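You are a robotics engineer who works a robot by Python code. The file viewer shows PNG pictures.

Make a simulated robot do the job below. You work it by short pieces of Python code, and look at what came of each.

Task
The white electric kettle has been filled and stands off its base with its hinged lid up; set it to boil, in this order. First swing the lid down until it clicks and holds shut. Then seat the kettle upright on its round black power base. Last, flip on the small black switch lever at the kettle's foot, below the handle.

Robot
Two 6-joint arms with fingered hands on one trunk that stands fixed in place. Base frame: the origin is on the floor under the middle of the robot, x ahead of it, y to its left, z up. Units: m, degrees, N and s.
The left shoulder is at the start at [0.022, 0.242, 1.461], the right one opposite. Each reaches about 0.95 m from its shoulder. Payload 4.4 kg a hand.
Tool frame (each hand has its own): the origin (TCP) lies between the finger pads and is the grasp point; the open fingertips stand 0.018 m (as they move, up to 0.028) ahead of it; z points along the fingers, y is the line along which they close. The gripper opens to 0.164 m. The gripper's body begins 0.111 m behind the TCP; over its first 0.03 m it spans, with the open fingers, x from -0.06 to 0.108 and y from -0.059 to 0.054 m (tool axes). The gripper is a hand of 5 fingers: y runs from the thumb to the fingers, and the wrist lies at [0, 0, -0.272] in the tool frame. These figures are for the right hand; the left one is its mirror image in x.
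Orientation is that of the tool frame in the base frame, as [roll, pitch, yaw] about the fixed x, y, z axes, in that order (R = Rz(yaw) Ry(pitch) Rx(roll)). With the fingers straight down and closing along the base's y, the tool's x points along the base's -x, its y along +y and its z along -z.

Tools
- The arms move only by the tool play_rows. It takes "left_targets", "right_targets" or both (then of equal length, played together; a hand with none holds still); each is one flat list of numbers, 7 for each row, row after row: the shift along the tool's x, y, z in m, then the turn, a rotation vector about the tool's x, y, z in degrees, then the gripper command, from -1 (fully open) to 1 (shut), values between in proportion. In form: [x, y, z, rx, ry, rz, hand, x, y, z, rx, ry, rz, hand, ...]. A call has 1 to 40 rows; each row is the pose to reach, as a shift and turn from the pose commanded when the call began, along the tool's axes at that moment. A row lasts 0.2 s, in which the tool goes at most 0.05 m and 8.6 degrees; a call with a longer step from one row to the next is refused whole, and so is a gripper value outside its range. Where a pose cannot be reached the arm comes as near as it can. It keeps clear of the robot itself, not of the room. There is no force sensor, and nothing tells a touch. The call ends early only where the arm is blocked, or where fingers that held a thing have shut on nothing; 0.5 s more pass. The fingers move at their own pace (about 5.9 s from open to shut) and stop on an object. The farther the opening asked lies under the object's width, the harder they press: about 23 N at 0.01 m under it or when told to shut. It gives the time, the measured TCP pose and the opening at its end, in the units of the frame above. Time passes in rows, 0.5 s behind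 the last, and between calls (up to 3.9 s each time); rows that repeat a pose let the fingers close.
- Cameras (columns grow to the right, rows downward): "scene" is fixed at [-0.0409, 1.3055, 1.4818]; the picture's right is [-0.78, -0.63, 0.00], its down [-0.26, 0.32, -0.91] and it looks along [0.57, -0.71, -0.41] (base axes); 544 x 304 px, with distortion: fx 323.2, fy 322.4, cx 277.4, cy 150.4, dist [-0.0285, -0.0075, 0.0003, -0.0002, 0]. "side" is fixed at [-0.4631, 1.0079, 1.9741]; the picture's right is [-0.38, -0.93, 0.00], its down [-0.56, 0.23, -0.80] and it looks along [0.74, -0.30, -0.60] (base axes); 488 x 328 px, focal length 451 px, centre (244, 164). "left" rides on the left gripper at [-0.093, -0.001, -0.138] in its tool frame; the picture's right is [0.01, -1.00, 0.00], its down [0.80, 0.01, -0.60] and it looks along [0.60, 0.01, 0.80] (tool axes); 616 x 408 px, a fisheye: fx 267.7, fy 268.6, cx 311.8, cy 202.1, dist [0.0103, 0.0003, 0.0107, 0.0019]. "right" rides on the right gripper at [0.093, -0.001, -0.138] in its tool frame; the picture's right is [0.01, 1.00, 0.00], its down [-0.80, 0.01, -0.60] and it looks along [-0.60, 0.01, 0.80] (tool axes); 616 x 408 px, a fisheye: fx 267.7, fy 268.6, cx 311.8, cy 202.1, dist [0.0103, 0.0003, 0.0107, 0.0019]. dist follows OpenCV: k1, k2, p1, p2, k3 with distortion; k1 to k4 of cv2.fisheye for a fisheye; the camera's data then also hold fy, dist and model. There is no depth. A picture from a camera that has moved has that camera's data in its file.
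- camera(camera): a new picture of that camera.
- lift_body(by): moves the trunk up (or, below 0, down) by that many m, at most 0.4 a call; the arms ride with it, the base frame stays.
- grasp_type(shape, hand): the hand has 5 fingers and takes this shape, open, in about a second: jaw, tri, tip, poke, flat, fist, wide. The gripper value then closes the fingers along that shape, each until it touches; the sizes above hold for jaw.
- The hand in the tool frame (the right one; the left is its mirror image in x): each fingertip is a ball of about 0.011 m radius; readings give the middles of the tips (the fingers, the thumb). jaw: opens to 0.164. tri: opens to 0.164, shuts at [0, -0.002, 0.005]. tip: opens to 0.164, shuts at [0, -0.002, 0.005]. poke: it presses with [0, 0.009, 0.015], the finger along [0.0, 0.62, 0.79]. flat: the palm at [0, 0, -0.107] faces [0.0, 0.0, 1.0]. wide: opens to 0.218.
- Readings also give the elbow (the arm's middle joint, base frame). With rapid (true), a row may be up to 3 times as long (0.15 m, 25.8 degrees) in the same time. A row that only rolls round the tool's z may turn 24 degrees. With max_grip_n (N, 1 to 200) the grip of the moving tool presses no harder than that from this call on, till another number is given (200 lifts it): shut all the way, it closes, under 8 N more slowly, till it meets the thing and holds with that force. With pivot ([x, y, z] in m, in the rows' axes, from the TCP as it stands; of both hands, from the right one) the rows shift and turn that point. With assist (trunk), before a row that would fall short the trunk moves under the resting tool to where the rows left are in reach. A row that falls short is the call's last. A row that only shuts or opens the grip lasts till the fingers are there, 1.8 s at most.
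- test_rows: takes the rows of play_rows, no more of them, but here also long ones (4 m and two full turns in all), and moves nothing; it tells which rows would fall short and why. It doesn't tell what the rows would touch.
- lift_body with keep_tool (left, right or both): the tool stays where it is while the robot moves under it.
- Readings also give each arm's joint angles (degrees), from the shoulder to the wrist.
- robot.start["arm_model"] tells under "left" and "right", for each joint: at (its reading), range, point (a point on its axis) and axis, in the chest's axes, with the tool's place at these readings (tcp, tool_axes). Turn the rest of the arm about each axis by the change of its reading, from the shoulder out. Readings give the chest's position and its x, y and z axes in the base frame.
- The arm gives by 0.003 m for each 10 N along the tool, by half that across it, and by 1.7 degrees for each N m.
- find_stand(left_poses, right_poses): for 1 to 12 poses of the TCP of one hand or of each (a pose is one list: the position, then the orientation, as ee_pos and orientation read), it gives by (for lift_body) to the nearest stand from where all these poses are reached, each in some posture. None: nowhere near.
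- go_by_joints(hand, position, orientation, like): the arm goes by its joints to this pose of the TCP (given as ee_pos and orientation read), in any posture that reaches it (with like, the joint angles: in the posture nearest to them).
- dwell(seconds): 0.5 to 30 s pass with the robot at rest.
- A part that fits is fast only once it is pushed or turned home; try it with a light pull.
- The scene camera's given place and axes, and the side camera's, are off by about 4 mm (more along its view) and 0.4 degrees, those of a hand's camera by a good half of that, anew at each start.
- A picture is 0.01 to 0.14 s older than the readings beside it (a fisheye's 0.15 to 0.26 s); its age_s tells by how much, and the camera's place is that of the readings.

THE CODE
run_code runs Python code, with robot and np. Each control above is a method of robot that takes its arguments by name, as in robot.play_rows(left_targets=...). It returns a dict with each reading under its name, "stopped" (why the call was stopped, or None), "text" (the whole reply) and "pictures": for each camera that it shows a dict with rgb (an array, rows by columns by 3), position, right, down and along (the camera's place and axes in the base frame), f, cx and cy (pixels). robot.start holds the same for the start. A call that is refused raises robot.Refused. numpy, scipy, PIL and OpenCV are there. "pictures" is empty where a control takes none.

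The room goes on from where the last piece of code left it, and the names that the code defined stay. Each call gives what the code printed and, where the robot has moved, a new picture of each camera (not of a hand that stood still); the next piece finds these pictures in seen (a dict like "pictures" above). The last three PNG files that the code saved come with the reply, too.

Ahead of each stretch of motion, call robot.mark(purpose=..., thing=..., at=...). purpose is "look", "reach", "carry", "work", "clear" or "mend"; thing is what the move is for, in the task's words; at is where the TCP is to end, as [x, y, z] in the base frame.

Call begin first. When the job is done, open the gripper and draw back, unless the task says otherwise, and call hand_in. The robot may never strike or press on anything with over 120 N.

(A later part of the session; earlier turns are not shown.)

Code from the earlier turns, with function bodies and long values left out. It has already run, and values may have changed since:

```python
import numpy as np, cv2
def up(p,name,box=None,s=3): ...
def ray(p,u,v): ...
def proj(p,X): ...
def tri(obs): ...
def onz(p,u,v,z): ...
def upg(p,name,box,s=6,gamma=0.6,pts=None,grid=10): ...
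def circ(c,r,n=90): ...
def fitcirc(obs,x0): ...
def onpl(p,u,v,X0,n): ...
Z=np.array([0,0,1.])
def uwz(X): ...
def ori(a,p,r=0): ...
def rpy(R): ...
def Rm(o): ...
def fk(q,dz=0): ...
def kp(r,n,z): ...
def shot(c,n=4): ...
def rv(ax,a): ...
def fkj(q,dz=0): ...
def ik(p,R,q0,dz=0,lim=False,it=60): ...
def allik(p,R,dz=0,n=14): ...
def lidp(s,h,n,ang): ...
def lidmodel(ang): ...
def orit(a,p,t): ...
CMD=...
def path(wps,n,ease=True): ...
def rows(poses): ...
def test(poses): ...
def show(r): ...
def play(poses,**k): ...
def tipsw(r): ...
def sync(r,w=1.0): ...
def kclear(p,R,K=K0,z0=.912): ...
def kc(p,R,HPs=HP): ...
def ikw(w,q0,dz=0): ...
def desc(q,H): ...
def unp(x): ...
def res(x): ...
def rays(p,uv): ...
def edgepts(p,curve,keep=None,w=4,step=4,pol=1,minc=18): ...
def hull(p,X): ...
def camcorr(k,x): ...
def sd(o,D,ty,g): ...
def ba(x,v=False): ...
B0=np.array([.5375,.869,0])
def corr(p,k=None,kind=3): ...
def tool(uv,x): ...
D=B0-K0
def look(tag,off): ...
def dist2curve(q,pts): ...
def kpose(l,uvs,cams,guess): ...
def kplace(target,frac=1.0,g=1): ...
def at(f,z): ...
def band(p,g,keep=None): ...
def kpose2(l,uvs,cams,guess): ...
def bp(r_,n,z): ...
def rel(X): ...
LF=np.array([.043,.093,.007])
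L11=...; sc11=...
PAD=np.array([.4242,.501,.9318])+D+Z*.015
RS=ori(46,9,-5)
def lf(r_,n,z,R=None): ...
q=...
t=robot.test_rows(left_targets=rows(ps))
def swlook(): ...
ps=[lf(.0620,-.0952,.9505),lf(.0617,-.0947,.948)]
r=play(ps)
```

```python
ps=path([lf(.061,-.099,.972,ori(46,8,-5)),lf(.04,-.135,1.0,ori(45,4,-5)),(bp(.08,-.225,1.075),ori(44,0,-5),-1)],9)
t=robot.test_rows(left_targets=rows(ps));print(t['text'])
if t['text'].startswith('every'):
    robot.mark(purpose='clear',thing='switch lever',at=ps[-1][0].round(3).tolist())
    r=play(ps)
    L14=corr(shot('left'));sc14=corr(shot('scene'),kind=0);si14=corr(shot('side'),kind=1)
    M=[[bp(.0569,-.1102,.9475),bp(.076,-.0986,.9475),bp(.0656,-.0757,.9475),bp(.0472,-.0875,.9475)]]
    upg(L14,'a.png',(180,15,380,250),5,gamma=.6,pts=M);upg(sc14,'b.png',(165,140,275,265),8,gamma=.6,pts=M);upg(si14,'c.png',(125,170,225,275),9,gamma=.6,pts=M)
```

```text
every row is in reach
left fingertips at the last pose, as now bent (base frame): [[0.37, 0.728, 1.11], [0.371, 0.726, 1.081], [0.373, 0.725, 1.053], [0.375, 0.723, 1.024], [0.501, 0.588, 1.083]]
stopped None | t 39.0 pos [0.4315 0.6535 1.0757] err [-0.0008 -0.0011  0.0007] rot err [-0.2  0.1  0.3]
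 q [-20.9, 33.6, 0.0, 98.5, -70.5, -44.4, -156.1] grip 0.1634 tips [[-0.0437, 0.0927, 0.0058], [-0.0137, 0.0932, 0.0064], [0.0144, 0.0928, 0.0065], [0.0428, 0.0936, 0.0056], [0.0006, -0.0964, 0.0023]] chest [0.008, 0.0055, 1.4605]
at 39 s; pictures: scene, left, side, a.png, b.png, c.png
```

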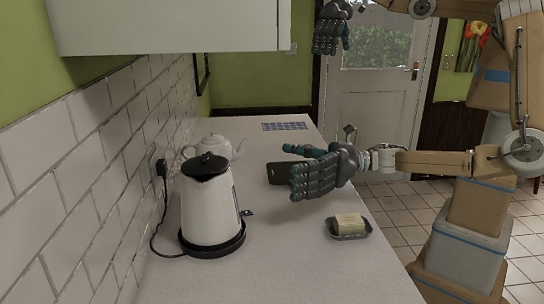

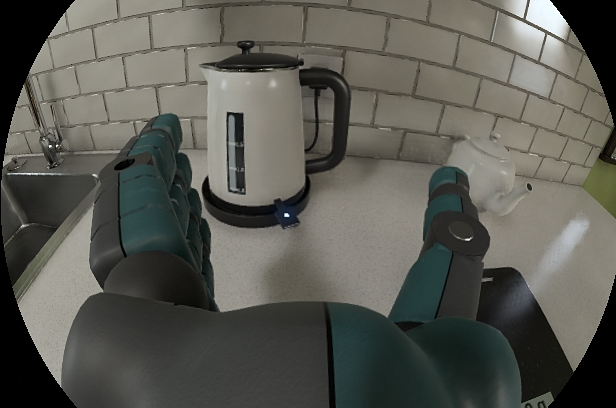

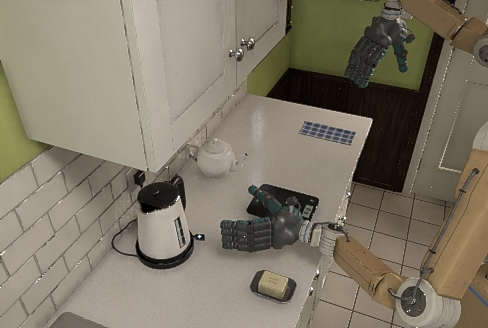

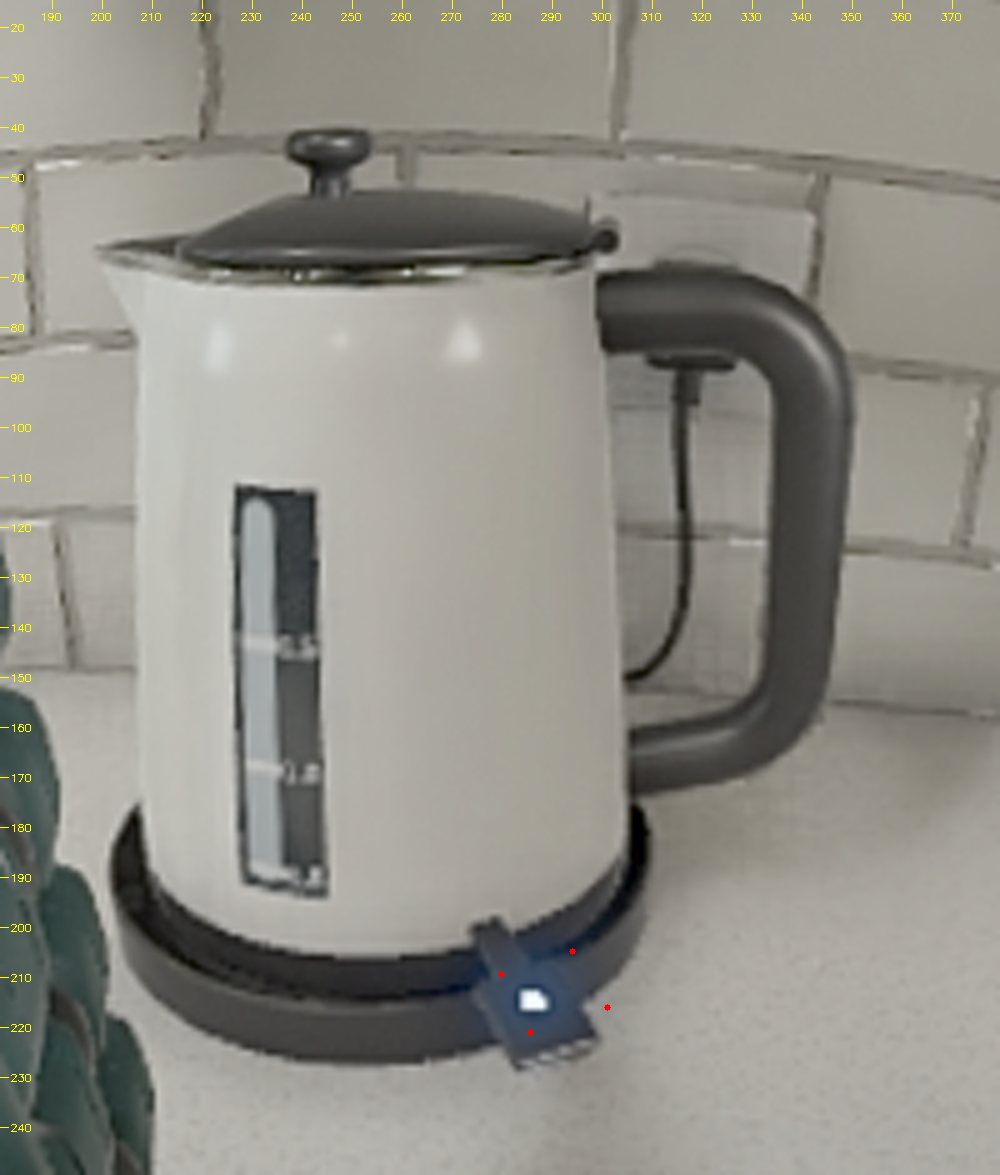

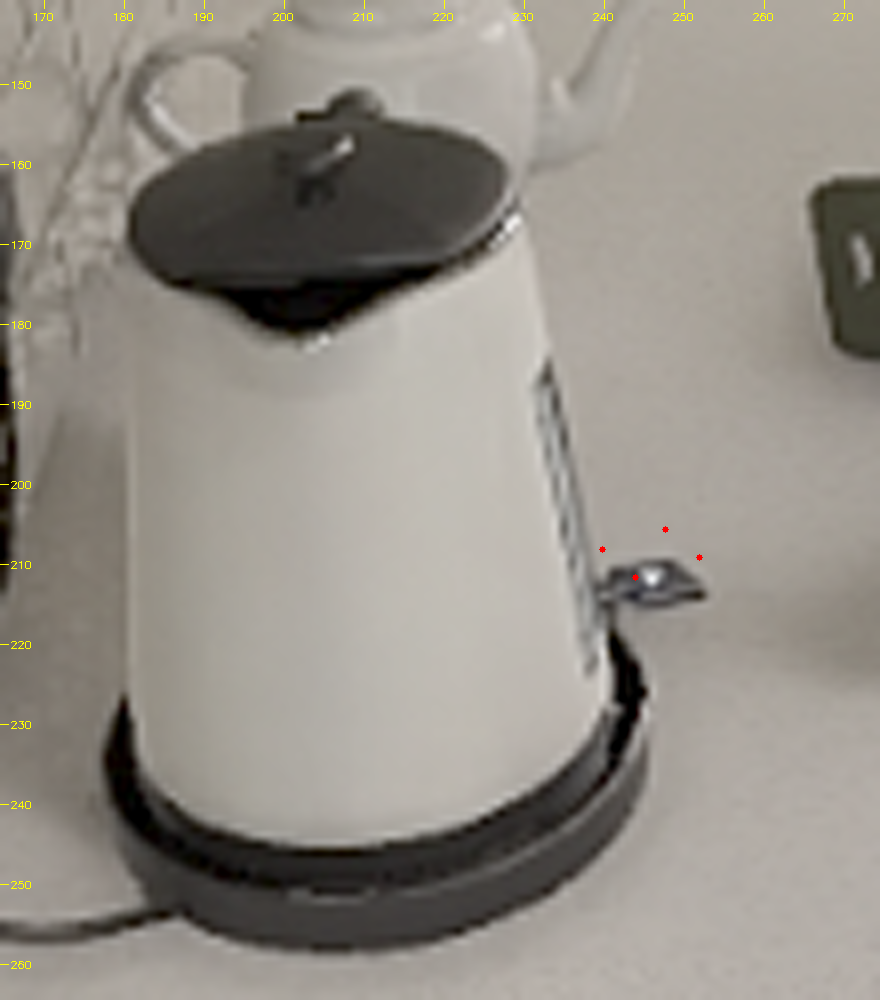

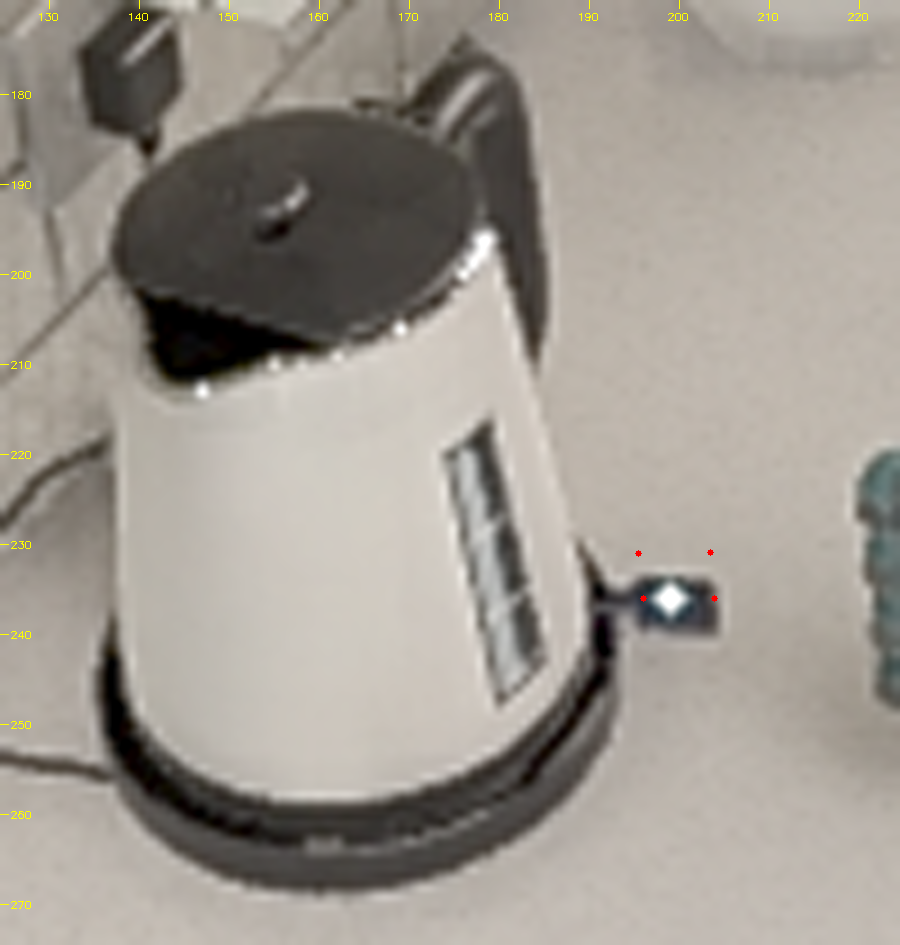

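Request:
hand_in()

```text
Handed in.
```

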